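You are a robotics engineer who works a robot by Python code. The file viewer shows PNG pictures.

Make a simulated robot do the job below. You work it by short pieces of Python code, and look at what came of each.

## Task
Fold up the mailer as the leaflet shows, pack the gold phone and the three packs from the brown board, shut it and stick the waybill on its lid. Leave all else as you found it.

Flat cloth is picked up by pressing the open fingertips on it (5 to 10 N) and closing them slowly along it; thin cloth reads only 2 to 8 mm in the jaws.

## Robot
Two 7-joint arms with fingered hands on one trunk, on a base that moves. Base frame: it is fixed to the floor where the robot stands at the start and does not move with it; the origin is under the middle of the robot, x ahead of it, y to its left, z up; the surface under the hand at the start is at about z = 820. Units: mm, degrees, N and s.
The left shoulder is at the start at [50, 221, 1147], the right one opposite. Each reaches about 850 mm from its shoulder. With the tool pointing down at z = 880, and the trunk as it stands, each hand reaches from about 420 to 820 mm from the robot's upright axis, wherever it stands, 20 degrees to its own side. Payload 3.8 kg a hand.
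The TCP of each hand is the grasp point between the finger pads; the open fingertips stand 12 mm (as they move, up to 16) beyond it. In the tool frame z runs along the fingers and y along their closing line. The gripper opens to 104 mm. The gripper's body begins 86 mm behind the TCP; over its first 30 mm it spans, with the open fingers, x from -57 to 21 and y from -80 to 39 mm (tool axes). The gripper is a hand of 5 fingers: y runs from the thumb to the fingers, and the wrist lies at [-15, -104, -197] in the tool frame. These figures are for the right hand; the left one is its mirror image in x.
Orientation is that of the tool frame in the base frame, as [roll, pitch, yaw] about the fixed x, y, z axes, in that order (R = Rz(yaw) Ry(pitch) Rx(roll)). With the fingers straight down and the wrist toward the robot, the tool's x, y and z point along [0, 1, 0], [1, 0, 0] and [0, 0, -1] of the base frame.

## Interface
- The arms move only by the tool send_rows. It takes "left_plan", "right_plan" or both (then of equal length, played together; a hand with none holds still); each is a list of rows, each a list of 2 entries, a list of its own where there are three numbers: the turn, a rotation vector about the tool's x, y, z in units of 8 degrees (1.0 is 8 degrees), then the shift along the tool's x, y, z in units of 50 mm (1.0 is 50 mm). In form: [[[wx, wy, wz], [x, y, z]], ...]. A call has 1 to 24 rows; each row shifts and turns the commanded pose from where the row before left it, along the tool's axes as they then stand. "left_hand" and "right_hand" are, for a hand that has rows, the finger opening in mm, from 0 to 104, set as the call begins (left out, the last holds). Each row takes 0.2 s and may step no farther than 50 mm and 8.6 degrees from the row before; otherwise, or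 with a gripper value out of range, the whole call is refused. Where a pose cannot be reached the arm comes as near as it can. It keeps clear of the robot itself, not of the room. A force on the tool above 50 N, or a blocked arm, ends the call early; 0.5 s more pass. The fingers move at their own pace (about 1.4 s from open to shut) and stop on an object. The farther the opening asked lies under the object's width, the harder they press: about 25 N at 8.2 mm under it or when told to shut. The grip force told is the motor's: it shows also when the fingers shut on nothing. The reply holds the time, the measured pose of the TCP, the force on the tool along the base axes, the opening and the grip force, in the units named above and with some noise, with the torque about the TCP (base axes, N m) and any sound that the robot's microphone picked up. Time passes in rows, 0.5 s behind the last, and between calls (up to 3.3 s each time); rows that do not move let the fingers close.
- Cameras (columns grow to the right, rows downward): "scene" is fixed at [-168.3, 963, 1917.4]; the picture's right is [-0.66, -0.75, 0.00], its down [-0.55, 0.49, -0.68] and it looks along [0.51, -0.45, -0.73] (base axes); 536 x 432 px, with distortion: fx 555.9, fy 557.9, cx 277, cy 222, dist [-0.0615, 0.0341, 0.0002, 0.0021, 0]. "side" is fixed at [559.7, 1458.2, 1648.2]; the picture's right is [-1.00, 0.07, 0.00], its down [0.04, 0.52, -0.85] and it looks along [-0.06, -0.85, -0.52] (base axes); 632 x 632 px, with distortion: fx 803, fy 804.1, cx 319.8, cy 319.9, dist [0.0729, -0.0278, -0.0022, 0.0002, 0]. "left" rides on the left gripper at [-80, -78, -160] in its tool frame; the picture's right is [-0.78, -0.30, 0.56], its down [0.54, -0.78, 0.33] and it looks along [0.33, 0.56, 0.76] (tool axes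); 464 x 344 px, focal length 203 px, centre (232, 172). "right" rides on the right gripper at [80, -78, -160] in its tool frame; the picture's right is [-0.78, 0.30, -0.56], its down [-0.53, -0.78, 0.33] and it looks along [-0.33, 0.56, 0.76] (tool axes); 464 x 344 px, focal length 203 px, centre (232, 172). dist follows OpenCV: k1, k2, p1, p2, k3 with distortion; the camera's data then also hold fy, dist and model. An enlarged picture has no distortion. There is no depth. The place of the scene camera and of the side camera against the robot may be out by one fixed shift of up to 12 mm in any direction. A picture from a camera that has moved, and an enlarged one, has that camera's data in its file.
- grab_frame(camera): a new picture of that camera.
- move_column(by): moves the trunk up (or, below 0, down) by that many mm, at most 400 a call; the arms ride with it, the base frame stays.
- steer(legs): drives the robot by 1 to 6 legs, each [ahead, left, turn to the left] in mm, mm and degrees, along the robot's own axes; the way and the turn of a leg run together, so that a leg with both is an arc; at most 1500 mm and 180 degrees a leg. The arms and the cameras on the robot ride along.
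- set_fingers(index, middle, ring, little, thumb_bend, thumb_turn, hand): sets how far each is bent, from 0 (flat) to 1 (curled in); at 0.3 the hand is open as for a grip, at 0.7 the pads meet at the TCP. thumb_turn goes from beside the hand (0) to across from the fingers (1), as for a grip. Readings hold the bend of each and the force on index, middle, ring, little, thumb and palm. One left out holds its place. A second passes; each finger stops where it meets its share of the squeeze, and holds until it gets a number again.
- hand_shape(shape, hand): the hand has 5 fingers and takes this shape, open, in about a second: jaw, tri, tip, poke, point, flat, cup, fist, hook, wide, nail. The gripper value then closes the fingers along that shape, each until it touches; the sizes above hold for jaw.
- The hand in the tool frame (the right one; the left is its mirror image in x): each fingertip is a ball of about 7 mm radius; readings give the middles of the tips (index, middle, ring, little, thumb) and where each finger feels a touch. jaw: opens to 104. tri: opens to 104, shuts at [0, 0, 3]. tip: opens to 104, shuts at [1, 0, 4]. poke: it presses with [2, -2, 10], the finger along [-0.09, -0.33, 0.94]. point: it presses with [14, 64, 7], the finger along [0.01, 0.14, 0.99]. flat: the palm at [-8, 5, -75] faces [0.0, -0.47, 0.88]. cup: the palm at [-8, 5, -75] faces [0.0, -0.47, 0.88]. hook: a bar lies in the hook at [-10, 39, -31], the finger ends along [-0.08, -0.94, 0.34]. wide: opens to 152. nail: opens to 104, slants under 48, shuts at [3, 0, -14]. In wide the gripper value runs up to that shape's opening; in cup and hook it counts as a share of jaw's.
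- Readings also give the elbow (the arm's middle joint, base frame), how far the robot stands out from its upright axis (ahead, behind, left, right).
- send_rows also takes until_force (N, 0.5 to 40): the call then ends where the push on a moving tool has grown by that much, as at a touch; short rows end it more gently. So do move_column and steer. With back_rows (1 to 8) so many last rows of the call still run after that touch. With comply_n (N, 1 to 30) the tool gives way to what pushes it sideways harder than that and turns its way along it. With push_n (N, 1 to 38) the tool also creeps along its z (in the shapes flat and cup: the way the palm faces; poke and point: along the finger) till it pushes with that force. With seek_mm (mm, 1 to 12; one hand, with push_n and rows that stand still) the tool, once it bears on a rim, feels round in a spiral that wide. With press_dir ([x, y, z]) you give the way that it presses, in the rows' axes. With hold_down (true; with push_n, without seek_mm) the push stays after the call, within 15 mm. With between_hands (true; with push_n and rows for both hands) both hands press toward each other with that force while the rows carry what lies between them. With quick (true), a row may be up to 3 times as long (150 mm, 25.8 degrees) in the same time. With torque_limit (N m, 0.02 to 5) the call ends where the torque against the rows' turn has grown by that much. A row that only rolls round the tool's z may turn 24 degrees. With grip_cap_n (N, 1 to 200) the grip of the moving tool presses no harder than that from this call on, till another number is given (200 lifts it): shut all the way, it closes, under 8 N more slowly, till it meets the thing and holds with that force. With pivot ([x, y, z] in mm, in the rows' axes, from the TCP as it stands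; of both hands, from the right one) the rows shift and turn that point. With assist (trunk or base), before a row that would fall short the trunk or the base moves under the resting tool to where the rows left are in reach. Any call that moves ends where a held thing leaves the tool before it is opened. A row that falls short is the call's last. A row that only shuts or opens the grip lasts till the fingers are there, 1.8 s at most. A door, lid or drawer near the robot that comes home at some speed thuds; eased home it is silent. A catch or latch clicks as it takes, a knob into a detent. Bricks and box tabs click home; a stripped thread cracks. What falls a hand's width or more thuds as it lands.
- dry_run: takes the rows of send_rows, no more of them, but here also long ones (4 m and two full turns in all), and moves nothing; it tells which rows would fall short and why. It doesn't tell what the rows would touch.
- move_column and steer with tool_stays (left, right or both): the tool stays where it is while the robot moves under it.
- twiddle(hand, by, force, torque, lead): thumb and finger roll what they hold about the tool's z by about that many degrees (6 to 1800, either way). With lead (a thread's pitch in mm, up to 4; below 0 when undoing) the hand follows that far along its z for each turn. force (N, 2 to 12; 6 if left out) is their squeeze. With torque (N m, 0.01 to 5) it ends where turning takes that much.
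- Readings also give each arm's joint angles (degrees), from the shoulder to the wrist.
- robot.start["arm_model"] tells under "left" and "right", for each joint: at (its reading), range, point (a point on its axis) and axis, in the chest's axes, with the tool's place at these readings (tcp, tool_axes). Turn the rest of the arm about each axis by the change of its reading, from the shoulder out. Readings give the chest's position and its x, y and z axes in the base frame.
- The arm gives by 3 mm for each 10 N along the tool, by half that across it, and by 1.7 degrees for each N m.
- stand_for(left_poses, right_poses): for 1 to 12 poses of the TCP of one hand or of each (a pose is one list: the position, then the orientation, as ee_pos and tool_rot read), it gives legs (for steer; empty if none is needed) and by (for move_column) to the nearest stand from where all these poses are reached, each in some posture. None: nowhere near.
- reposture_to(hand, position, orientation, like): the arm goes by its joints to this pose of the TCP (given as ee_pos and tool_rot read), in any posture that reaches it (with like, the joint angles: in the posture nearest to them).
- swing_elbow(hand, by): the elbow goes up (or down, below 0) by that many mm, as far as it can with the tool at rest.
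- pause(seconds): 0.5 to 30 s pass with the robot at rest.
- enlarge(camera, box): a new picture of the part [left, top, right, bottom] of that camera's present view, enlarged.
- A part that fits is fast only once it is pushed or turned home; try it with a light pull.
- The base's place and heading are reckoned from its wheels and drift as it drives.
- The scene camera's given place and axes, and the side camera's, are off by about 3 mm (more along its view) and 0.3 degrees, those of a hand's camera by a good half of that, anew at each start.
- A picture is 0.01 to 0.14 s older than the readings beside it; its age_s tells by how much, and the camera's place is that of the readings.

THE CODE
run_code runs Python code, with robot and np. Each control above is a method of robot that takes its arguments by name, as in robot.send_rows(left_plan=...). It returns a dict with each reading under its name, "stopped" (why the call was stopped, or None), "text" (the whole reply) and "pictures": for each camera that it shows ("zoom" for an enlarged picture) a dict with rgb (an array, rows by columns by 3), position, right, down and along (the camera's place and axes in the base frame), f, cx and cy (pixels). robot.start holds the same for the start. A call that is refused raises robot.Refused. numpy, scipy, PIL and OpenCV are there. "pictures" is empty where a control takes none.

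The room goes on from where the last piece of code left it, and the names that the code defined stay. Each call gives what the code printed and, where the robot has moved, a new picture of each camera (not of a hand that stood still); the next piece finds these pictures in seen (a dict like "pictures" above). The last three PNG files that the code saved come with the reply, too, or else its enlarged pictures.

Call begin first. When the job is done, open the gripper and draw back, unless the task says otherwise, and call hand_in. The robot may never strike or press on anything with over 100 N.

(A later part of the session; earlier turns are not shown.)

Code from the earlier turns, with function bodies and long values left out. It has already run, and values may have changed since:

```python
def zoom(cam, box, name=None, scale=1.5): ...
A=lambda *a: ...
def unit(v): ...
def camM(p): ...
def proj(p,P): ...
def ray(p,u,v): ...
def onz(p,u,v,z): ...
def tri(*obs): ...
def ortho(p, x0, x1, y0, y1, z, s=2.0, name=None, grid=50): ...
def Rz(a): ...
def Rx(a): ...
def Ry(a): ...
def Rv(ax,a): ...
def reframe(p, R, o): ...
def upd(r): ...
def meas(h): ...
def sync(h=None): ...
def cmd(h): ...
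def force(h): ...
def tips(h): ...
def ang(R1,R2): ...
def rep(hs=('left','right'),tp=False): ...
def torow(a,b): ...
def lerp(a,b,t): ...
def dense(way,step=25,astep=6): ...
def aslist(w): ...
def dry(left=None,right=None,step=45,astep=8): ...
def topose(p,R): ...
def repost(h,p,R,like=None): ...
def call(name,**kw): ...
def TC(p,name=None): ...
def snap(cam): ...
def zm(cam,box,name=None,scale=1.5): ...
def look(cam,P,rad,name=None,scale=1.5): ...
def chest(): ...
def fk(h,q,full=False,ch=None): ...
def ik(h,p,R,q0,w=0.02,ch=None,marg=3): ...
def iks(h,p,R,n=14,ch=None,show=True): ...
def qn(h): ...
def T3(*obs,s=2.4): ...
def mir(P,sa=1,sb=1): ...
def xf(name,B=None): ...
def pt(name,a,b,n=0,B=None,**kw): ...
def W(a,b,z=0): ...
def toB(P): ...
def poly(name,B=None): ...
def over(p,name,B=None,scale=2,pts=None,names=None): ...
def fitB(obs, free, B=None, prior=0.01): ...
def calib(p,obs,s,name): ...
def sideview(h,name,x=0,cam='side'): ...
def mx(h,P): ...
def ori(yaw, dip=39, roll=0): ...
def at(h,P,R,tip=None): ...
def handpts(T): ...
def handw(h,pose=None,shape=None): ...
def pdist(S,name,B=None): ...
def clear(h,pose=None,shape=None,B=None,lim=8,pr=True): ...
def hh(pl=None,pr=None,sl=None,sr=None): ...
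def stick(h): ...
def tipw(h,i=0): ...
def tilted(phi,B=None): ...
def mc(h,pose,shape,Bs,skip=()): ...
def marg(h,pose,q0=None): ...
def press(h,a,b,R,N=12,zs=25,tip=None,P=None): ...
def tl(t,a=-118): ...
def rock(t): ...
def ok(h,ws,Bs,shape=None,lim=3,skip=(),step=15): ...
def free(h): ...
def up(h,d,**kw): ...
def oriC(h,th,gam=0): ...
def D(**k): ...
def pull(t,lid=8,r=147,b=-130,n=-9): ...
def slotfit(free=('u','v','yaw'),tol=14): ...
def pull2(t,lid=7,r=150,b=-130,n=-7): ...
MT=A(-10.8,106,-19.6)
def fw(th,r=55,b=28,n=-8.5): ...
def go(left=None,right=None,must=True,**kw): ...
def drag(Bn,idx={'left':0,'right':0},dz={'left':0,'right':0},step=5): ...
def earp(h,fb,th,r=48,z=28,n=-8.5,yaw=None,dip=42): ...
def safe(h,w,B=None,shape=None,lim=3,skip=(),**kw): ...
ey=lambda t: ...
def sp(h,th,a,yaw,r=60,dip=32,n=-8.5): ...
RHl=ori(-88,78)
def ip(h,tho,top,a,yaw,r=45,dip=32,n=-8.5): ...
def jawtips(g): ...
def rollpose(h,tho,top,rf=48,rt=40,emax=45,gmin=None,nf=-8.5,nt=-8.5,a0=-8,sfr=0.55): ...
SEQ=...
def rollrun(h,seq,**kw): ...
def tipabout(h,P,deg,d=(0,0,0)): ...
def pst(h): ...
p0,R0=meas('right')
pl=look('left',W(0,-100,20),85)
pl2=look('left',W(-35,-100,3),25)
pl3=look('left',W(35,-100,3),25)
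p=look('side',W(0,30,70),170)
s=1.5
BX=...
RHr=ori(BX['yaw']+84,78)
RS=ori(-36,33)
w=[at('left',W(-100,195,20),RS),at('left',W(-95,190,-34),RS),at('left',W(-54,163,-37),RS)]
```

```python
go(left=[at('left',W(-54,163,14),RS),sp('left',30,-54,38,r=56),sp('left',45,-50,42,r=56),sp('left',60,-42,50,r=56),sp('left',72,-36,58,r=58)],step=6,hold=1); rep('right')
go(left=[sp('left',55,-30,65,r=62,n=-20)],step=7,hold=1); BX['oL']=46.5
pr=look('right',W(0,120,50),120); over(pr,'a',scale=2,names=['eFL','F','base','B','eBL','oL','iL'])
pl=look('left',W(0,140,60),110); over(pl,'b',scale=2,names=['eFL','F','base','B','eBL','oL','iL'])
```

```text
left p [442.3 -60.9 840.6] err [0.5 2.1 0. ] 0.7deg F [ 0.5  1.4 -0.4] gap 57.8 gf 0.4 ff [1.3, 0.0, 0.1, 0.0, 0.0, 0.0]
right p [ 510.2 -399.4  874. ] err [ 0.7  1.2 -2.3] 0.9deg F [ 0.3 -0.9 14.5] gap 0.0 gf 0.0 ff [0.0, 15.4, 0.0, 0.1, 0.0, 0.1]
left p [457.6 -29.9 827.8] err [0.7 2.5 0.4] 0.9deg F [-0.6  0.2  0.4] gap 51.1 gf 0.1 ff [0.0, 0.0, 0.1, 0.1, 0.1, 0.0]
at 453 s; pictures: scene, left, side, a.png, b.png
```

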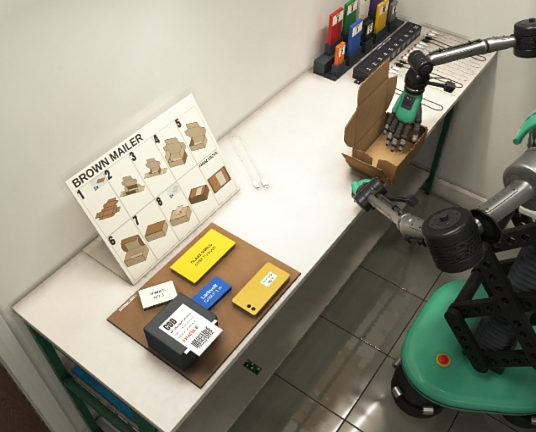

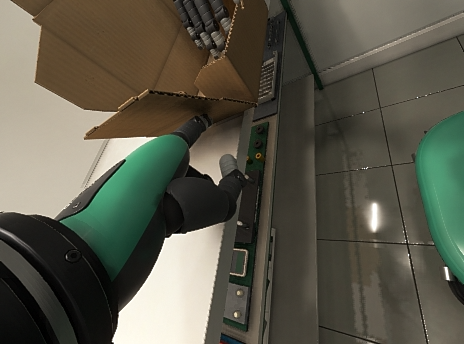

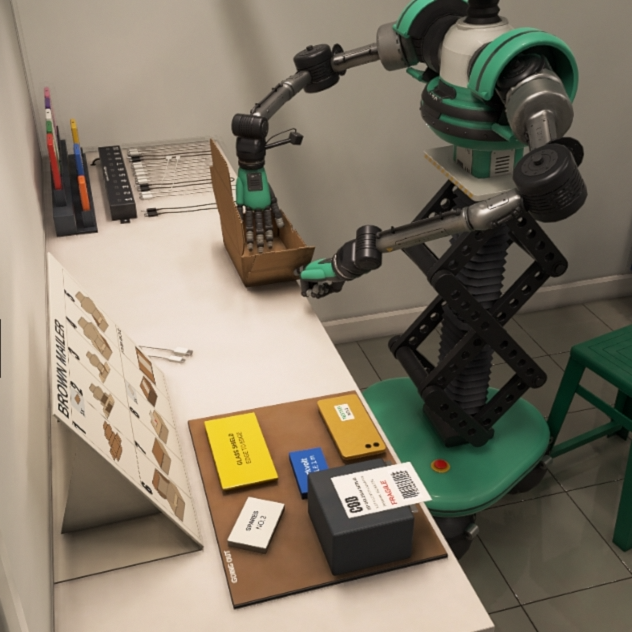

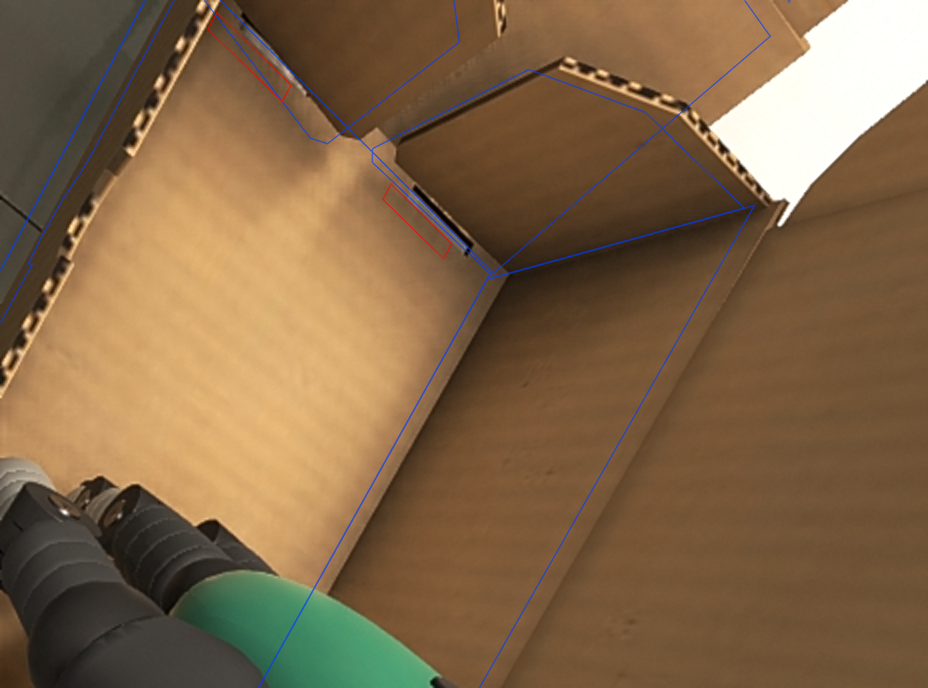

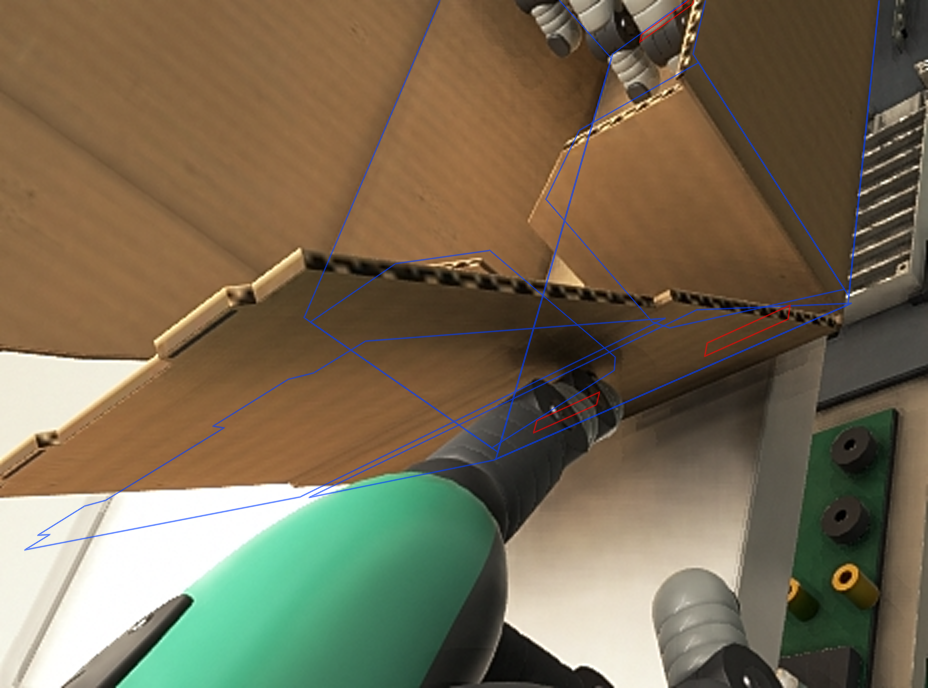

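```python
BX=fitB([(pr,'base',35,102,440,222,2),(pr,'oL',68,180,806,45,2),(pr,'B',137.5,105,783,205,2),(pr,'eBL',119,167,565,63,2),(pl,'oL',-68,108,840,325,2),(pl,'oL',-68,180,667,294,2),(pl,'iL',-61,255,302,252,2),(pl,'F',-137.5,105,684,80,2),(pl,'eFL',-119,167,563,148,2)],['u','v','yaw','oL','B','F','eBL','eFL'],D(oL=55),prior=0.08)
o=BX['oL']
safe('left',[ip('left',o,0,-10,68,r=20,n=-28,dip=30),ip('left',o,0,-3,72,r=45,n=-20,dip=30)],lim=-1,step=10)
w=[ip('left',t,tp,-3,74,dip=32) for t,tp in ((o+2,0),(68,10),(78,12),(88,14),(90,35))]
w2=[ip('left',90,tp,-3,yw,dip=dp) for tp,yw,dp in ((45,75,36),(60,76,42),(75,77,48),(90,78,54),(105,78,60),(118,78,66))]
print([hh(x,None) for x in w2[-2:]], dry(left=w+w2)[:22])
go(left=w,step=7,hold=1); rep('right')
pl=look('left',W(0,110,70),110); over(pl,'a',D(oL=90,sL=17,iL=17),scale=2,names=['eFL','F','base','B','oL','iL'])
pr=look('right',W(0,100,50),110); over(pr,'b',D(oL=90,sL=17,iL=17),scale=2,names=['eFL','F','base','B','eBL','oL','iL'])
```

```text
{'u': 531.3, 'v': -271.7, 'yaw': 2.8, 'oL': 53.2, 'B': 84.4, 'F': 83.7, 'eBL': 93.7, 'eFL': 120.3} res [1.8 1.1 0.7 0.2 2.2 1.2 0.8 1.3 0.3]
clear left (7.0, 'sL', 'idx', 0, 6)
left p [497.5  14.1 871. ] err [ 0.4  0.9 -0. ] 0.5deg F [ 0.4 -0.5  0. ] gap 51.1 gf 0.1 ff [0.0, 0.1, 0.0, 0.1, 0.0, 0.1]
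[(80.5, 'idx', 'mid'), (79.8, 'idx', 'mid')] every row is in reach

left p [505.3 -96.1 906.1] err [ 0.1 -1.4 -0.9] 0.4deg F [-0.5  1.5  1. ] gap 58.0 gf 0.7 ff [1.4, 0.0, 0.0, 0.1, 0.0, 0.1]
right p [ 510.2 -399.5  873.9] err [ 0.6  1.1 -2.4] 0.9deg F [-0.2 -0.9 14.7] gap 0.0 gf 0.0 ff [0.0, 14.9, 0.0, 0.1, 0.0, 0.0]
at 459 s; pictures: scene, left, side, a.png, b.png
```

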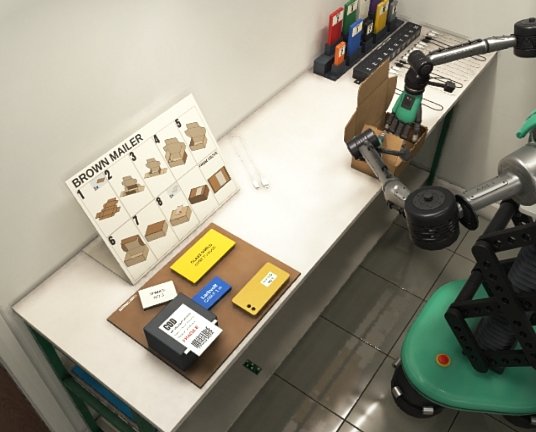

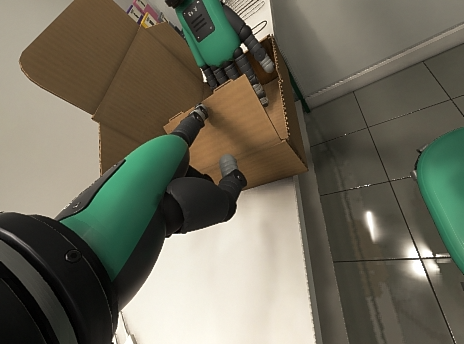

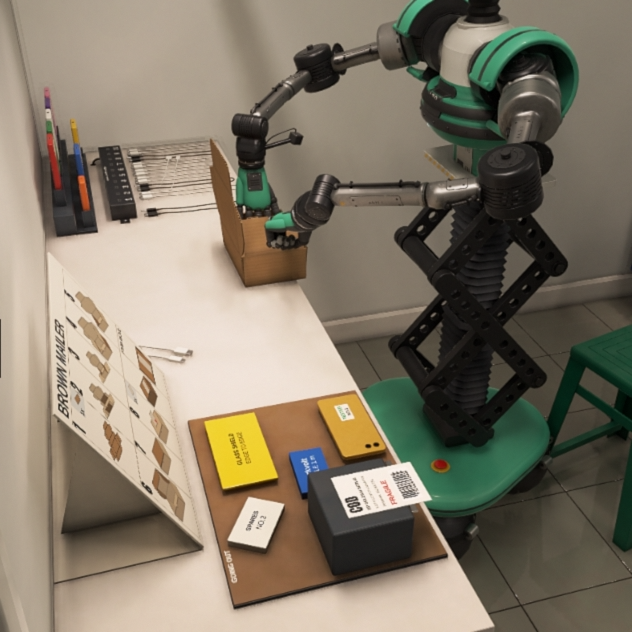

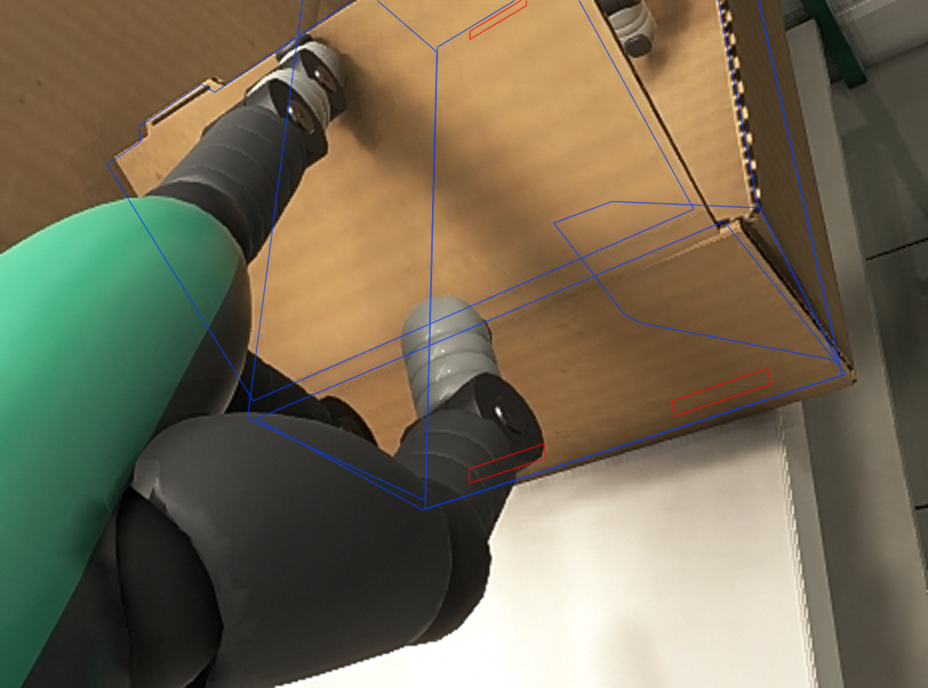

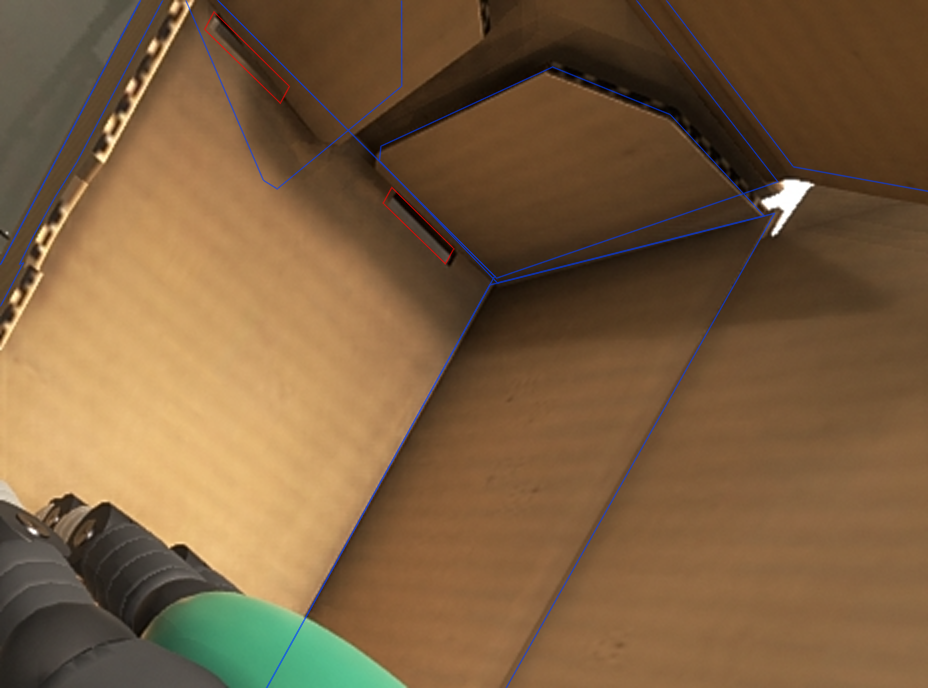

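```python
BX.update(eFL=102,F=86)
R_,t_=xf('iL',D(oL=90,sL=17,iL=17)); print((tipw('left')-t_)@R_)
w2=[ip('left',90,tp,-3,yw,dip=dp,r=39) for tp,yw,dp in ((45,75,38),(60,76,44),(75,77,50),(90,78,56),(105,78,62),(118,78,68))]
go(left=w2,step=6,hold=1); rep('right')
pl=look('left',W(0,100,60),90); over(pl,'a',D(oL=88,sL=55,iL=55),scale=1.6,names=['F','base','oL','iL'])
w=[ip('left',o,tp,-3,yw,dip=dp,r=39) for o,tp,yw,dp in ((88,100,78,58),(84,80,77,50),(78,62,75,42),(68,50,73,36),(55,40,72,30))]
go(left=w,step=9,hold=1)
p0,R0=cmd('left'); go(left=(p0+A(-10,50,30),R0),step=15)
call('hand_shape',hand='left',shape='jaw')
BX.update(oL=66.5,sL=40,iL=25)
pl=look('left',W(0,120,70),110); over(pl,'b',scale=2.2,names=['F','base','oL','iL'])
```

```text
[ -5.  246.1  -7.9]
left p [ 513.7 -116.2  914. ] err [ 1.7 -2.1  2.1] 0.8deg F [ 2.3 -1.1  4.6] gap 47.8 gf 2.2 ff [4.6, 0.1, 0.0, 0.0, 0.0, 0.0]
right p [ 510.3 -399.5  873.6] err [ 0.7  1.1 -2.7] 1.0deg F [-0.2 -1.4 15.6] gap 0.0 gf 0.0 ff [0.0, 15.4, 0.1, 0.1, 0.1, 0.1]
left p [498.6 -29.1 886.6] err [-0.5 -0.8 -2.2] 0.4deg F [-1.3  0.3  0. ] gap 50.7 gf 0.2 ff [0.0, 0.0, 0.1, 0.0, 0.1, 0.0]
left p [489.4  22.  920.2] err [0.3 0.4 1.4] 0.3deg F [ 0.2 -0.8  0.4] gap 50.7 gf 0.0 ff [0.1, 0.1, 0.0, 0.0, 0.0, 0.0]
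at 468 s; pictures: scene, left, side, a.png, b.png
```

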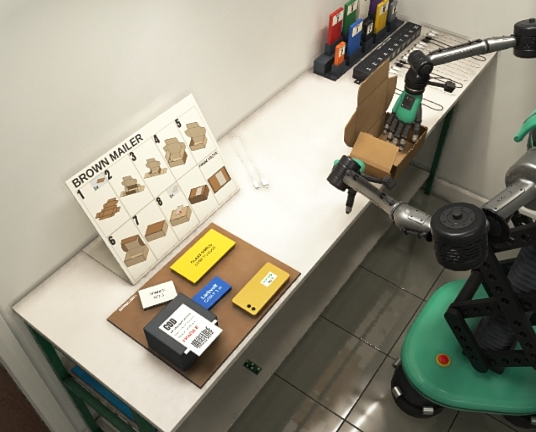

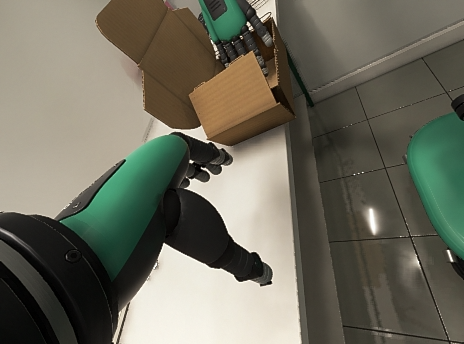

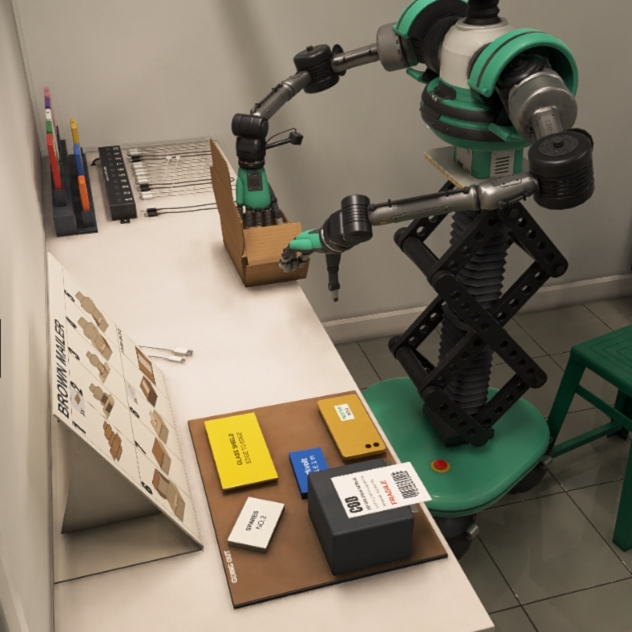

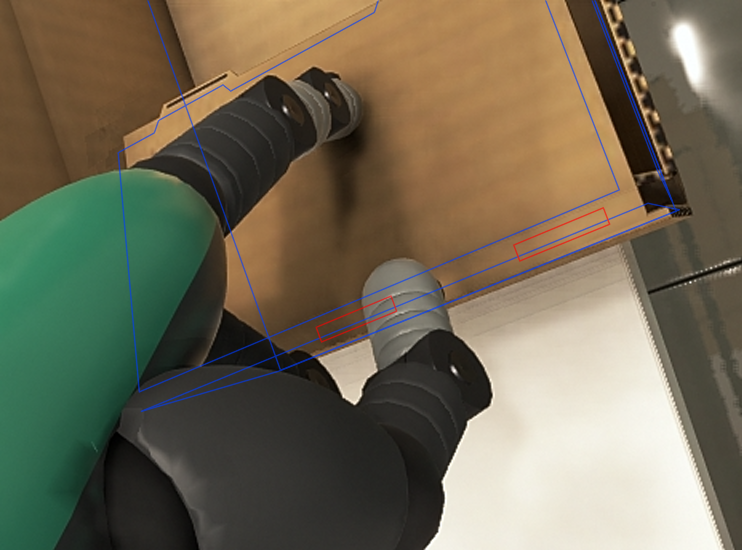

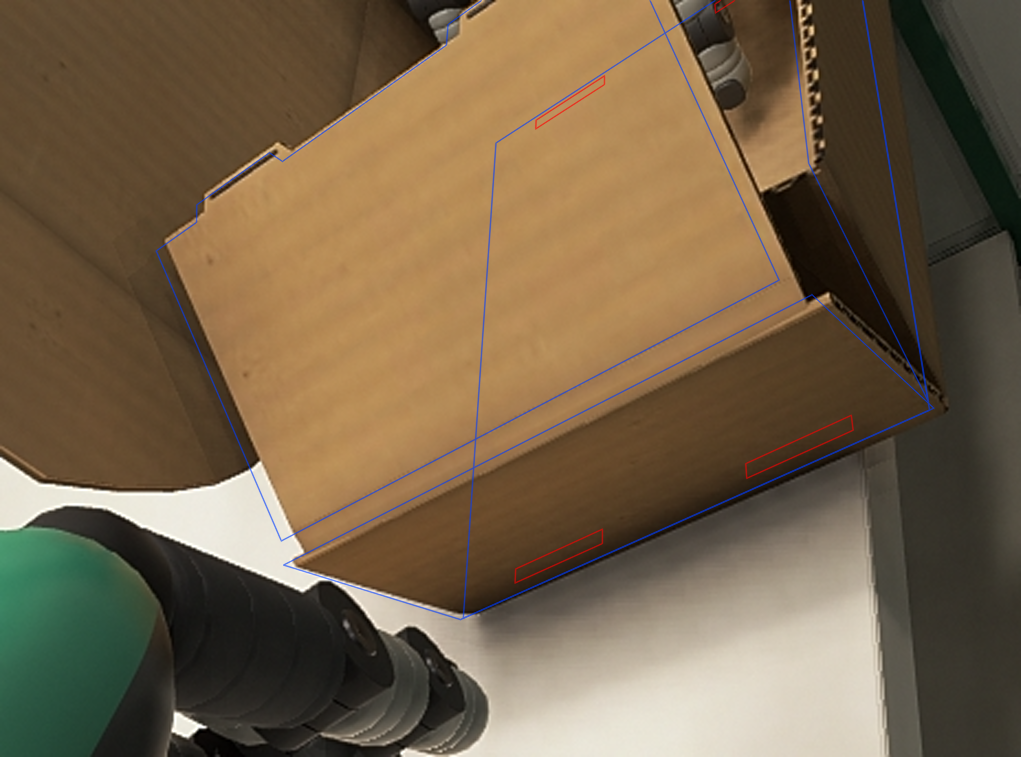

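```python
BX['u']-=2.8
Ps=[rollpose('left',*q,gmin=66) for q in SEQ]
P0=rollpose('left',67,64,gmin=72,nf=-22)[0]; Pa=(P0[0]+A(0,35,25),P0[1])
t=dry(left=[Pa,P0]+[x[0] for x in Ps]); print(t[:200]); print([hh(x[0],None,jawtips(x[1]))[0] for x in Ps])
if 'every row' in t:
    p0,R0=meas('left'); go(left=(p0,R0),lg=70,hold=1,quiet=True)
    safe('left',[Pa,P0],step=15)
    Bq=rollrun('left',SEQ[:8]+[(89,157,49,32)]); rep('right'); pst('left')
    pr=look('right',W(0,95,30),90); over(pr,'a',Bq,scale=2,names=['base','iL'])
    pl=look('left',W(-60,100,40),55); over(pl,'b',Bq,scale=1.7,names=['oL','sL'])
```

```text
every row is in reach
left fingertips at the last pose, as now bent (base frame): [[550.0, -112.0, 840.0], [566.0, -106.0, 839.0], [581.0, -102.0, 842.0], [596.0, -96.0, 860.0], [525.0, 1.0, 861.0]]
[142.0, 114.6, 89.1, 81.4, 77.9, 74.8, 75.5, 74.2, 75.2, 77.6, 80.8]
clear left (13.7, 'iL', 'idx', 10, 11)
left p [ 512.2 -119.   915.2] err [-0.8 -1.   0.8] 0.4deg F [ 0.7 -0.7  0.2] gap 70.0 gf 0.1 ff [0.0, 0.0, 0.0, 0.1, 0.1, 0.0]
(67, 64, 48, 40) ask 69 gap 70.0 ff [0.0, 0.3, 0.0, 0.0, 0.0, 0.0] F [-0.4  0.5  0.4]
(78, 72, 48, 40) ask 67 gap 67.2 ff [0.0, 0.2, 0.1, 0.1, 0.0, 0.1] F [-0.3  1.4  0.2]
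(88, 82, 48, 40) ask 64 gap 64.8 ff [0.1, 0.6, 0.1, 0.0, 0.1, 0.0] F [-0.2 -0.1  0.7]
(89, 96, 48, 40) ask 59 gap 47.2 ff [0.2, 0.7, 0.0, 0.0, 3.6, 0.1] F [0.3 3.7 1.9]
(89, 110, 48, 40) ask 53 gap 51.7 ff [0.4, 0.6, 0.1, 0.0, 0.1, 0.1] F [ 0.1 -0.5  1.8]
(89, 124, 48, 38) ask 46 gap 44.1 ff [1.6, 0.4, 0.5, 0.0, 3.6, 0.1] F [-0.6  0.9  1.5]
(89, 138, 48, 36) ask 39 gap 37.9 ff [2.1, 0.7, 0.1, 0.0, 3.9, 0.0] F [0.7 1.7 2.8]
(89, 150, 48, 34) ask 31 gap 31.1 ff [2.4, 0.4, 0.1, 0.0, 8.2, 0.0] F [-0.7  5.2  5.2]
(89, 157, 49, 32) ask 27 gap 28.2 ff [2.5, 0.0, 0.0, 0.0, 6.4, 0.0] F [-1.   4.5  5.9]
right p [ 508.8 -398.9  874.6] err [-0.8  1.6 -1.7] 0.8deg F [ 1.1 -1.7 14.1] gap 0.0 gf 0.1 ff [0.1, 14.5, 0.0, 0.1, 0.0, 0.0]
gap 28.2 ff [2.5, 0.0, 0.0, 0.0, 6.4, 0.0] F [-1.   4.5  5.9] idx [-13.1  81.4  34.3] mid [ 2.9 79.  33.7] th [ -7.5 117.1  35.7]
at 484 s; pictures: scene, left, side, a.png, b.png
```

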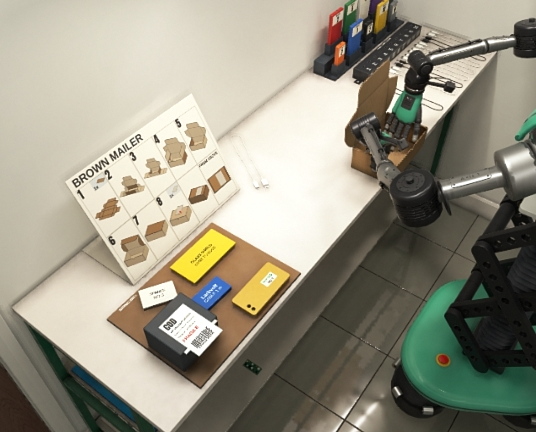

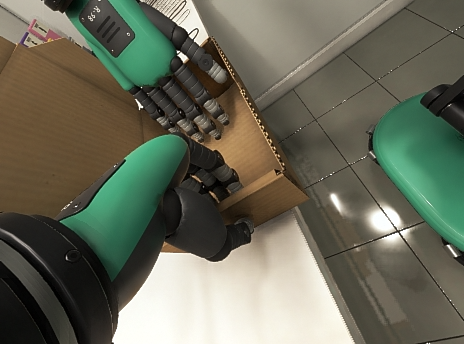

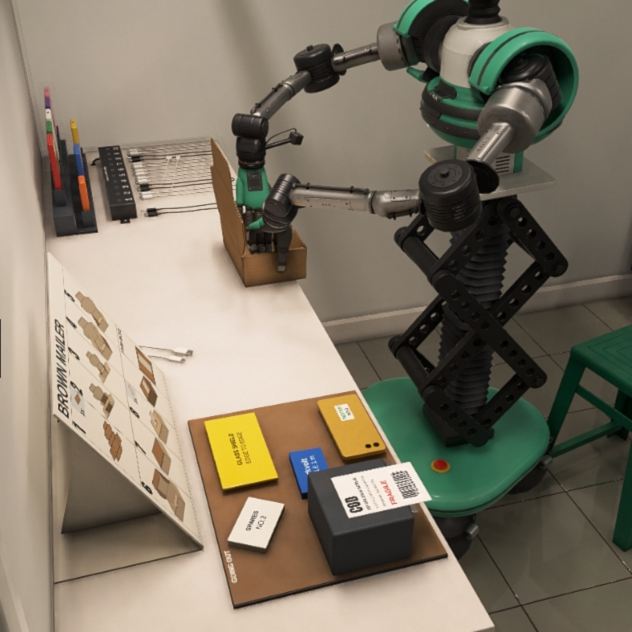

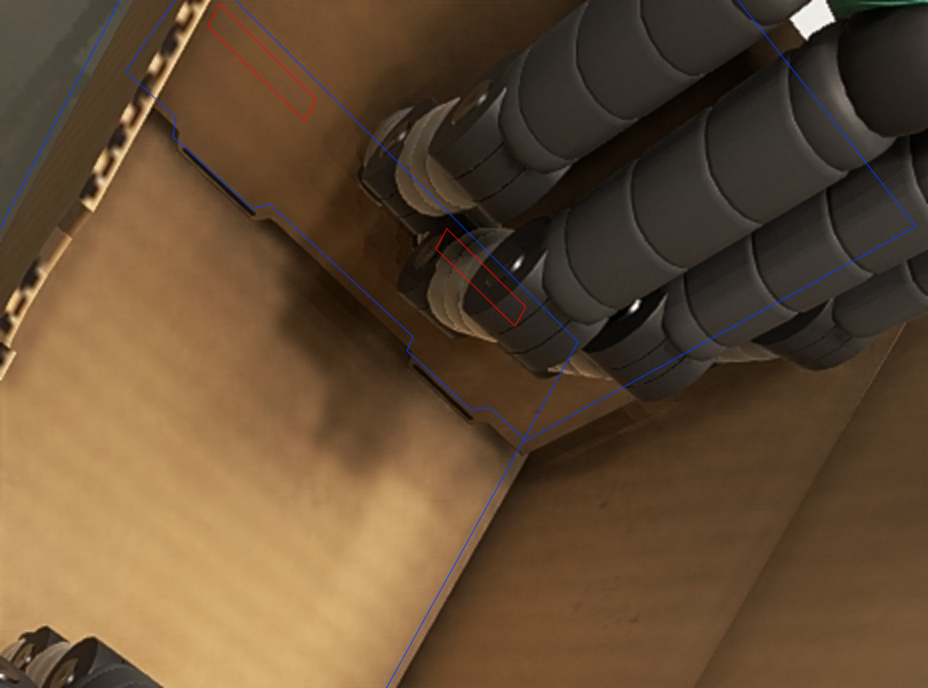

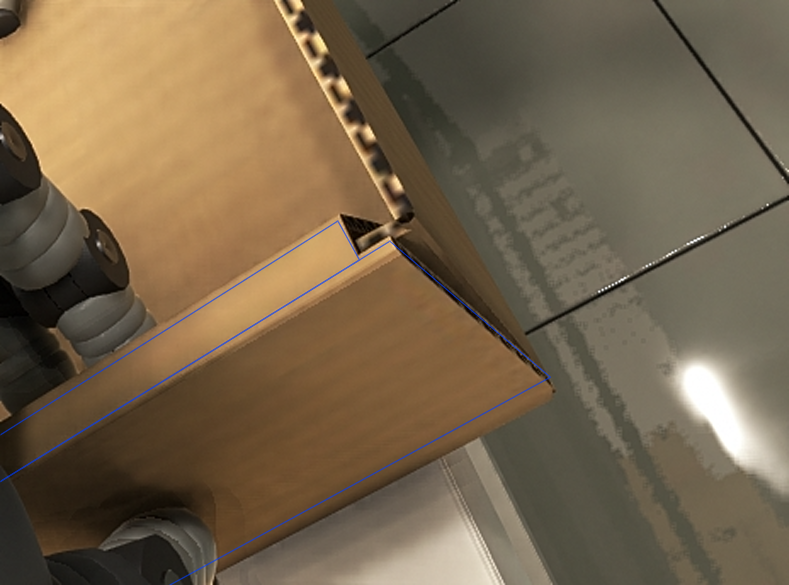

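```python
for g,deg,db,dz in ((22,1,3.5,0.5),(18,3,2.5,0.7),(14,3.5,2,0.7),(10,2,1.5,0.3)):
    go(left=tipabout('left',tipw('left',4),deg,(0,db,dz)),lg=g,step=2,astep=1.5,quiet=True); pst('left')
pr=look('right',W(0,95,20),80); over(pr,'a',Bq,scale=2,names=['base'])
```

```text
gap 25.5 ff [5.4, 1.6, 0.1, 0.0, 9.4, 0.0] F [0.9 2.5 2.3] idx [-14.4  83.6  35.3] mid [ 1.7 80.5 34.8] th [ -8.9 115.2  35.6]
gap 21.5 ff [6.9, 2.8, 1.3, 0.0, 11.6, 0.0] F [1.  1.  0.2] idx [-14.9  84.6  35.7] mid [ 2.2 84.5 34.6] th [ -8.1 116.4  34.7]
gap 19.0 ff [7.9, 3.9, 1.6, 1.1, 13.1, 0.0] F [-0.1 -3.2 -0.7] idx [-14.3  86.4  36.7] mid [ 2.4 86.7 38. ] th [ -8.1 116.8  36.2]
gap 16.2 ff [9.9, 5.3, 2.2, 2.2, 18.2, 0.0] F [ 0.3 -2.3  0.5] idx [-15.1  91.7  39.4] mid [ 2.1 91.1 38.7] th [ -8.4 116.3  34.9]
at 488 s; pictures: scene, left, side, a.png
```

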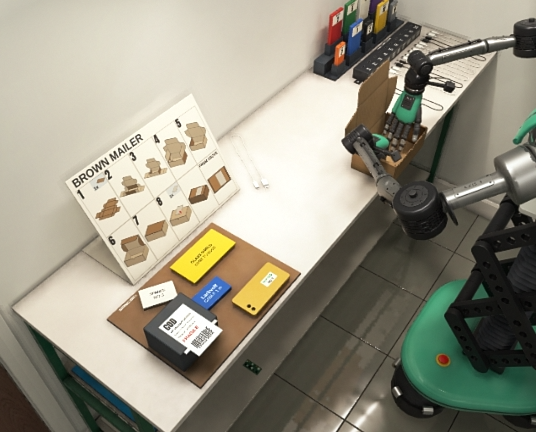

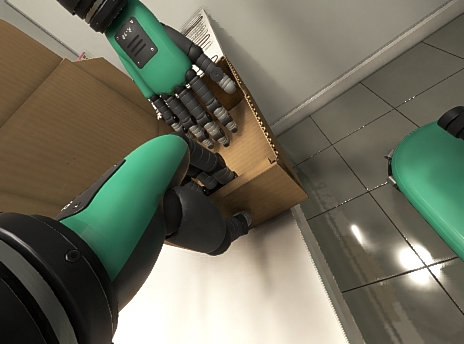

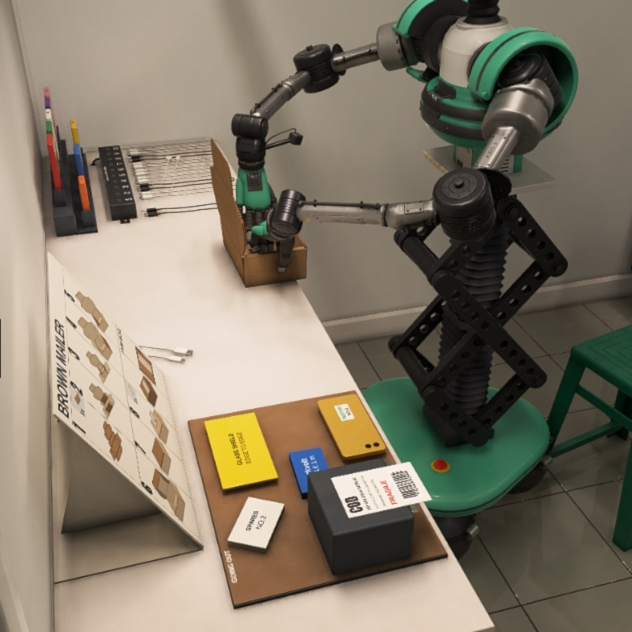

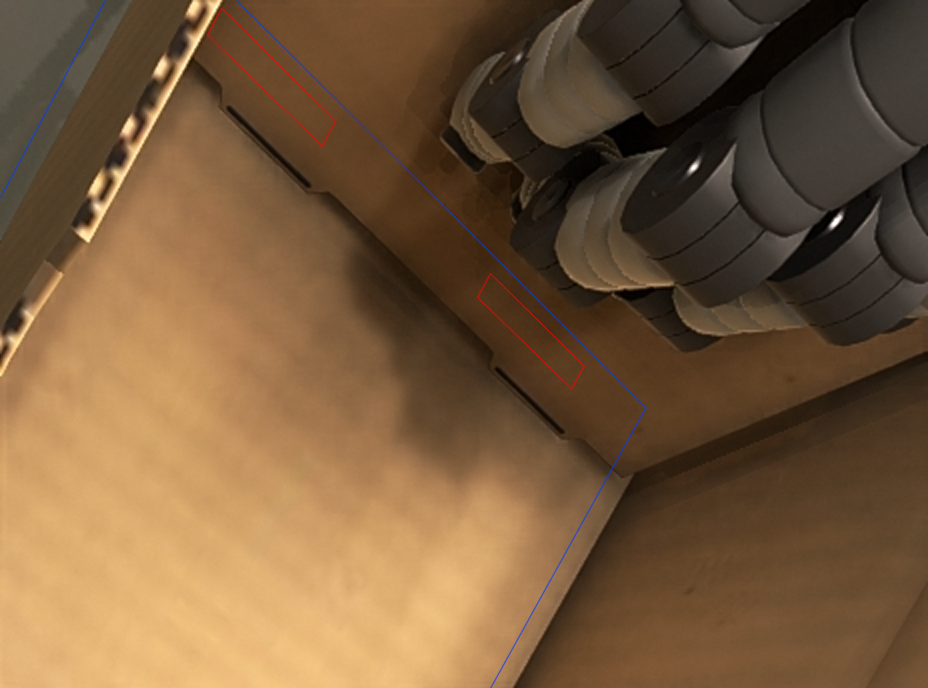

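```python
for g,deg,db,dz in ((7,2.5,0.8,0.3),(4,1,0.8,0)):
    go(left=tipabout('left',tipw('left',4),deg,(0,db,dz)),lg=g,step=2,astep=1.5,hold=1,quiet=True); pst('left')
pr=look('right',W(0,95,20),80); over(pr,'a',Bq,scale=2,names=['base'])
```

```text
gap 10.4 ff [3.3, 0.4, 0.2, 2.1, 7.4, 0.0] F [ 0.1  0.2 -0.1] idx [-13.8  97.1  39.6] mid [ 2.8 96.3 39.3] th [ -8.6 118.   35.8]
gap 8.2 ff [5.5, 2.5, 0.7, 2.4, 11.9, 0.0] F [-0.2 -0.2  0.1] idx [-14.6  98.9  40.8] mid [ 1.5 97.6 40.1] th [ -8.1 117.8  36.2]
at 490 s; pictures: scene, left, side, a.png
```

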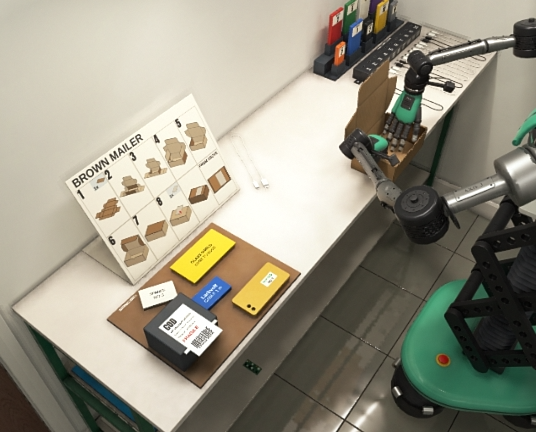

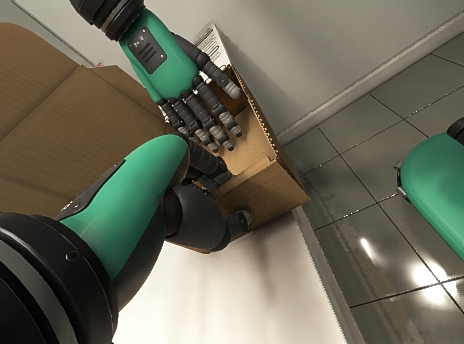

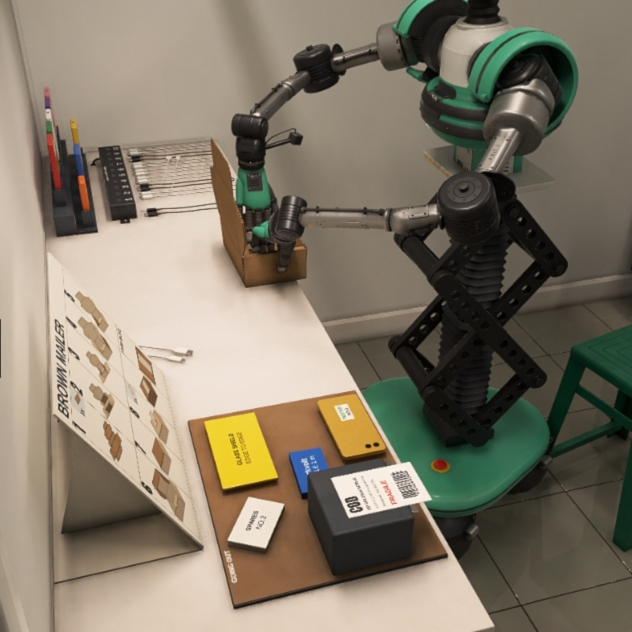

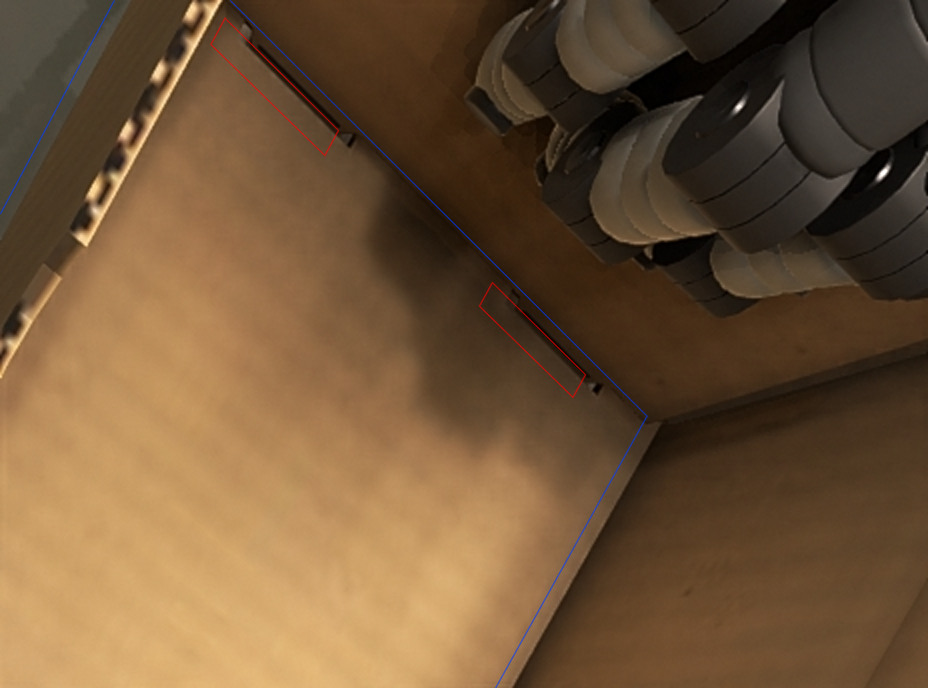

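```python
for deg,dz in ((-4,-0.7),(-4,-0.7),(-4,-1),(-3,-0.7)):
    go(left=tipabout('left',tipw('left',4),deg,(0,0,dz)),step=2,astep=1.5,quiet=True); pst('left')
go(left=cmd('left'),lg=13,hold=2,quiet=True); pst('left')
go(left=cmd('left'),lg=45,hold=3,quiet=True); pst('left')
BX.update(oL=90,sL=90,iL=90,eFL=90,eBL=90)
p0,R0=meas('left'); go(left=[(p0+A(0,0,75),R0),(p0+A(-20,70,110),R0)],step=12)
pr=look('right',W(0,100,20),85); over(pr,'a',scale=1.8,names=['base'])
pl2=look('right',W(-32,103,3),25); over(pl2,'b',scale=1.3,names=[])
pl3=look('right',W(38,103,3),25); over(pl3,'c',scale=1.3,names=[])
```

```text
gap 7.3 ff [5.4, 2.1, 0.5, 2.7, 10.9, 0.0] F [ 2.1  0.9 -0.2] idx [-14.9  98.7  39.9] mid [ 1.2 97.4 39.1] th [ -8.3 117.9  36.6]
  >> heard: click, click
gap 7.7 ff [5.0, 1.9, 0.4, 1.7, 10.1, 0.0] F [0.5 0.9 3.5] idx [-15.3  98.6  36.5] mid [ 2.4 97.5 38.1] th [ -8.2 118.   36.6]
gap 7.8 ff [5.5, 1.9, 0.2, 1.2, 9.9, 0.0] F [0.5 0.4 4.1] idx [-15.1  97.2  36.5] mid [ 2.5 95.5 38.3] th [ -7.9 116.5  37.9]
gap 7.8 ff [6.6, 2.5, 0.2, 0.2, 9.7, 0.0] F [0.4 0.2 6.7] idx [-14.5  96.8  34.5] mid [ 3.1 95.1 36.2] th [ -7.3 116.1  36.9]
gap 11.0 ff [0.0, 0.2, 0.0, 0.1, 0.2, 0.0] F [-0.3 -0.1 -0.3] idx [-15.1  93.8  34.3] mid [ 3.4 94.6 35.9] th [ -8.2 119.4  37.3]
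gap 44.4 ff [0.1, 0.1, 0.0, 0.0, 0.0, 0.0] F [ 0.1 -0.3 -0.3] idx [-15.8  78.7  26.4] mid [ 1.9 79.  26.1] th [ -9.3 139.   30.6]
left p [494.9 -92.7 963.5] err [1.1 1.2 1.1] 0.1deg F [-0.4  0.3 -0.4] gap 44.6 gf 0.0 ff [0.1, 0.0, 0.0, 0.1, 0.0, 0.0]
at 501 s; pictures: scene, left, side, a.png, b.png, c.png
```

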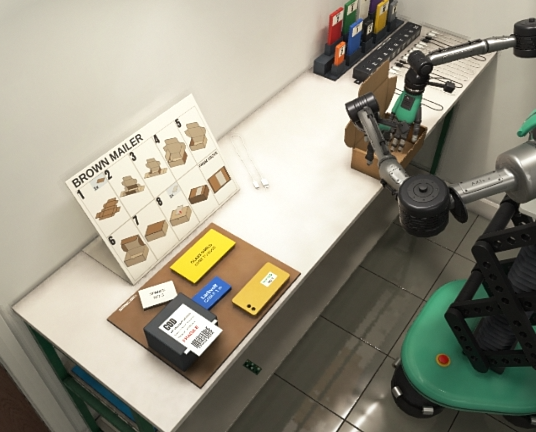

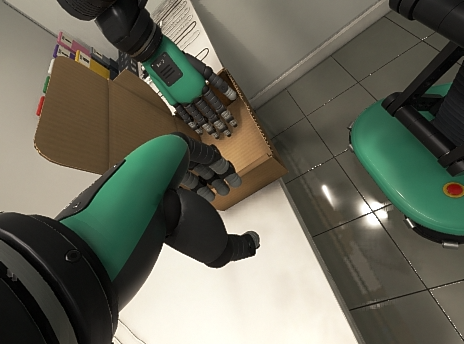

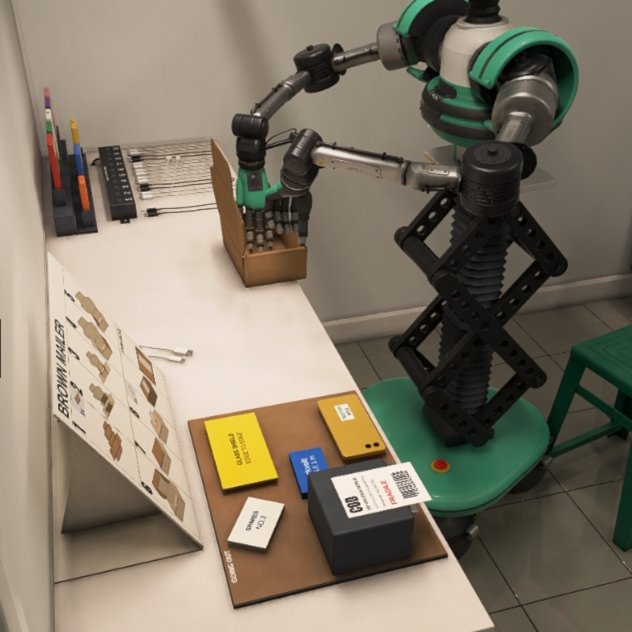

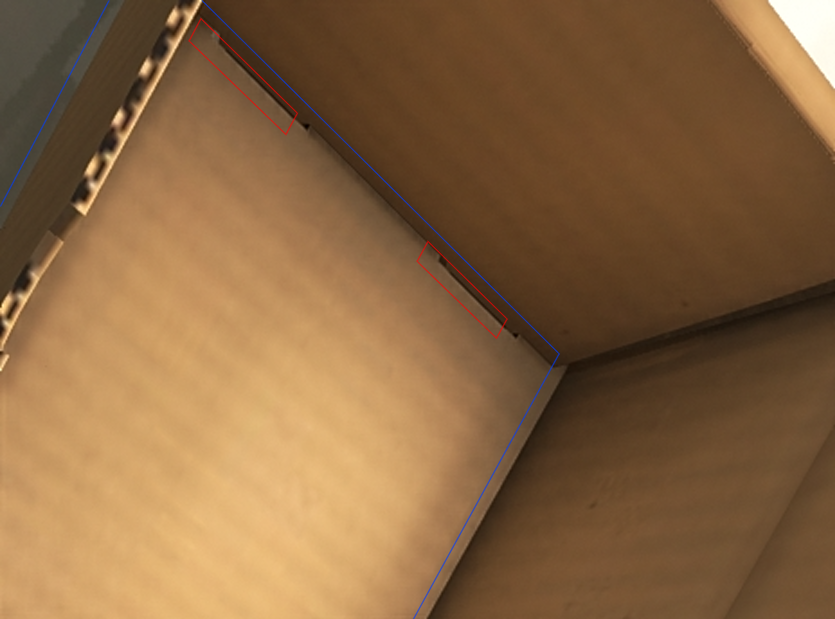

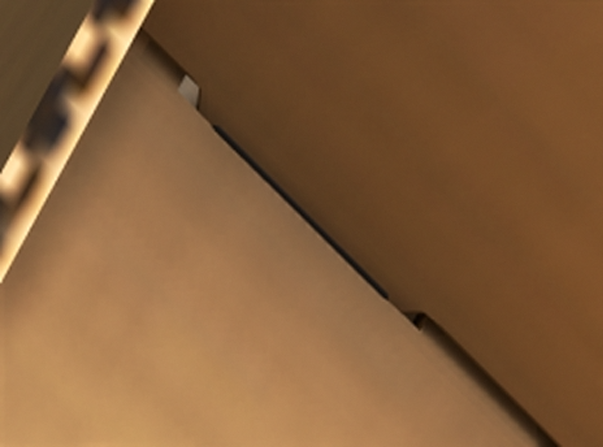

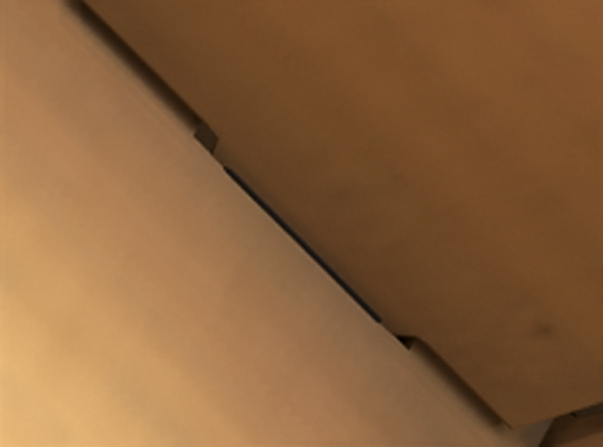

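```python
up('right',25,step=8)
safe('right',[at('right',W(0,-32,125),RHr,MT),at('right',W(-50,-200,160),ori(50,60),MT)],step=25)
p0,R0=meas('left'); go(left=(p0+A(-90,110,10),R0))
p=look('side',W(0,0,90),190); over(p,'a',scale=1.6,names=['base','F','B','lid','wL','wR','tuck','oL','oR'])
p2=look('scene',W(0,0,90),190); over(p2,'b',scale=2,names=['base','F','B','lid','wL','wR','tuck','oL','oR'])
```

```text
right p [ 508.2 -401.2  893.9] err [-1.4 -0.6 -7.4] 1.9deg F [ 0.1 -0.4 -0.4] gap 0.0 gf 0.0 ff [0.0, 0.1, 0.0, 0.1, 0.1, 0.0]
clear right (14.9, 'F', 'thumb', 0, 20)
right p [ 412.6 -547.6  998.5] err [ 0.7  0.6 -1.7] 0.4deg F [0.3 0.4 0.8] gap 0.0 gf 0.1 ff [0.1, 0.1, 0.1, 0.1, 0.0, 0.0]
left p [404.2  16.7 972.9] err [-0.6  1.   0.3] 0.0deg F [ 0.2  0.7 -0.2] gap 44.6 gf 0.0 ff [0.1, 0.1, 0.0, 0.0, 0.1, 0.0]
at 507 s; pictures: scene, right, left, side, a.png, b.png
```

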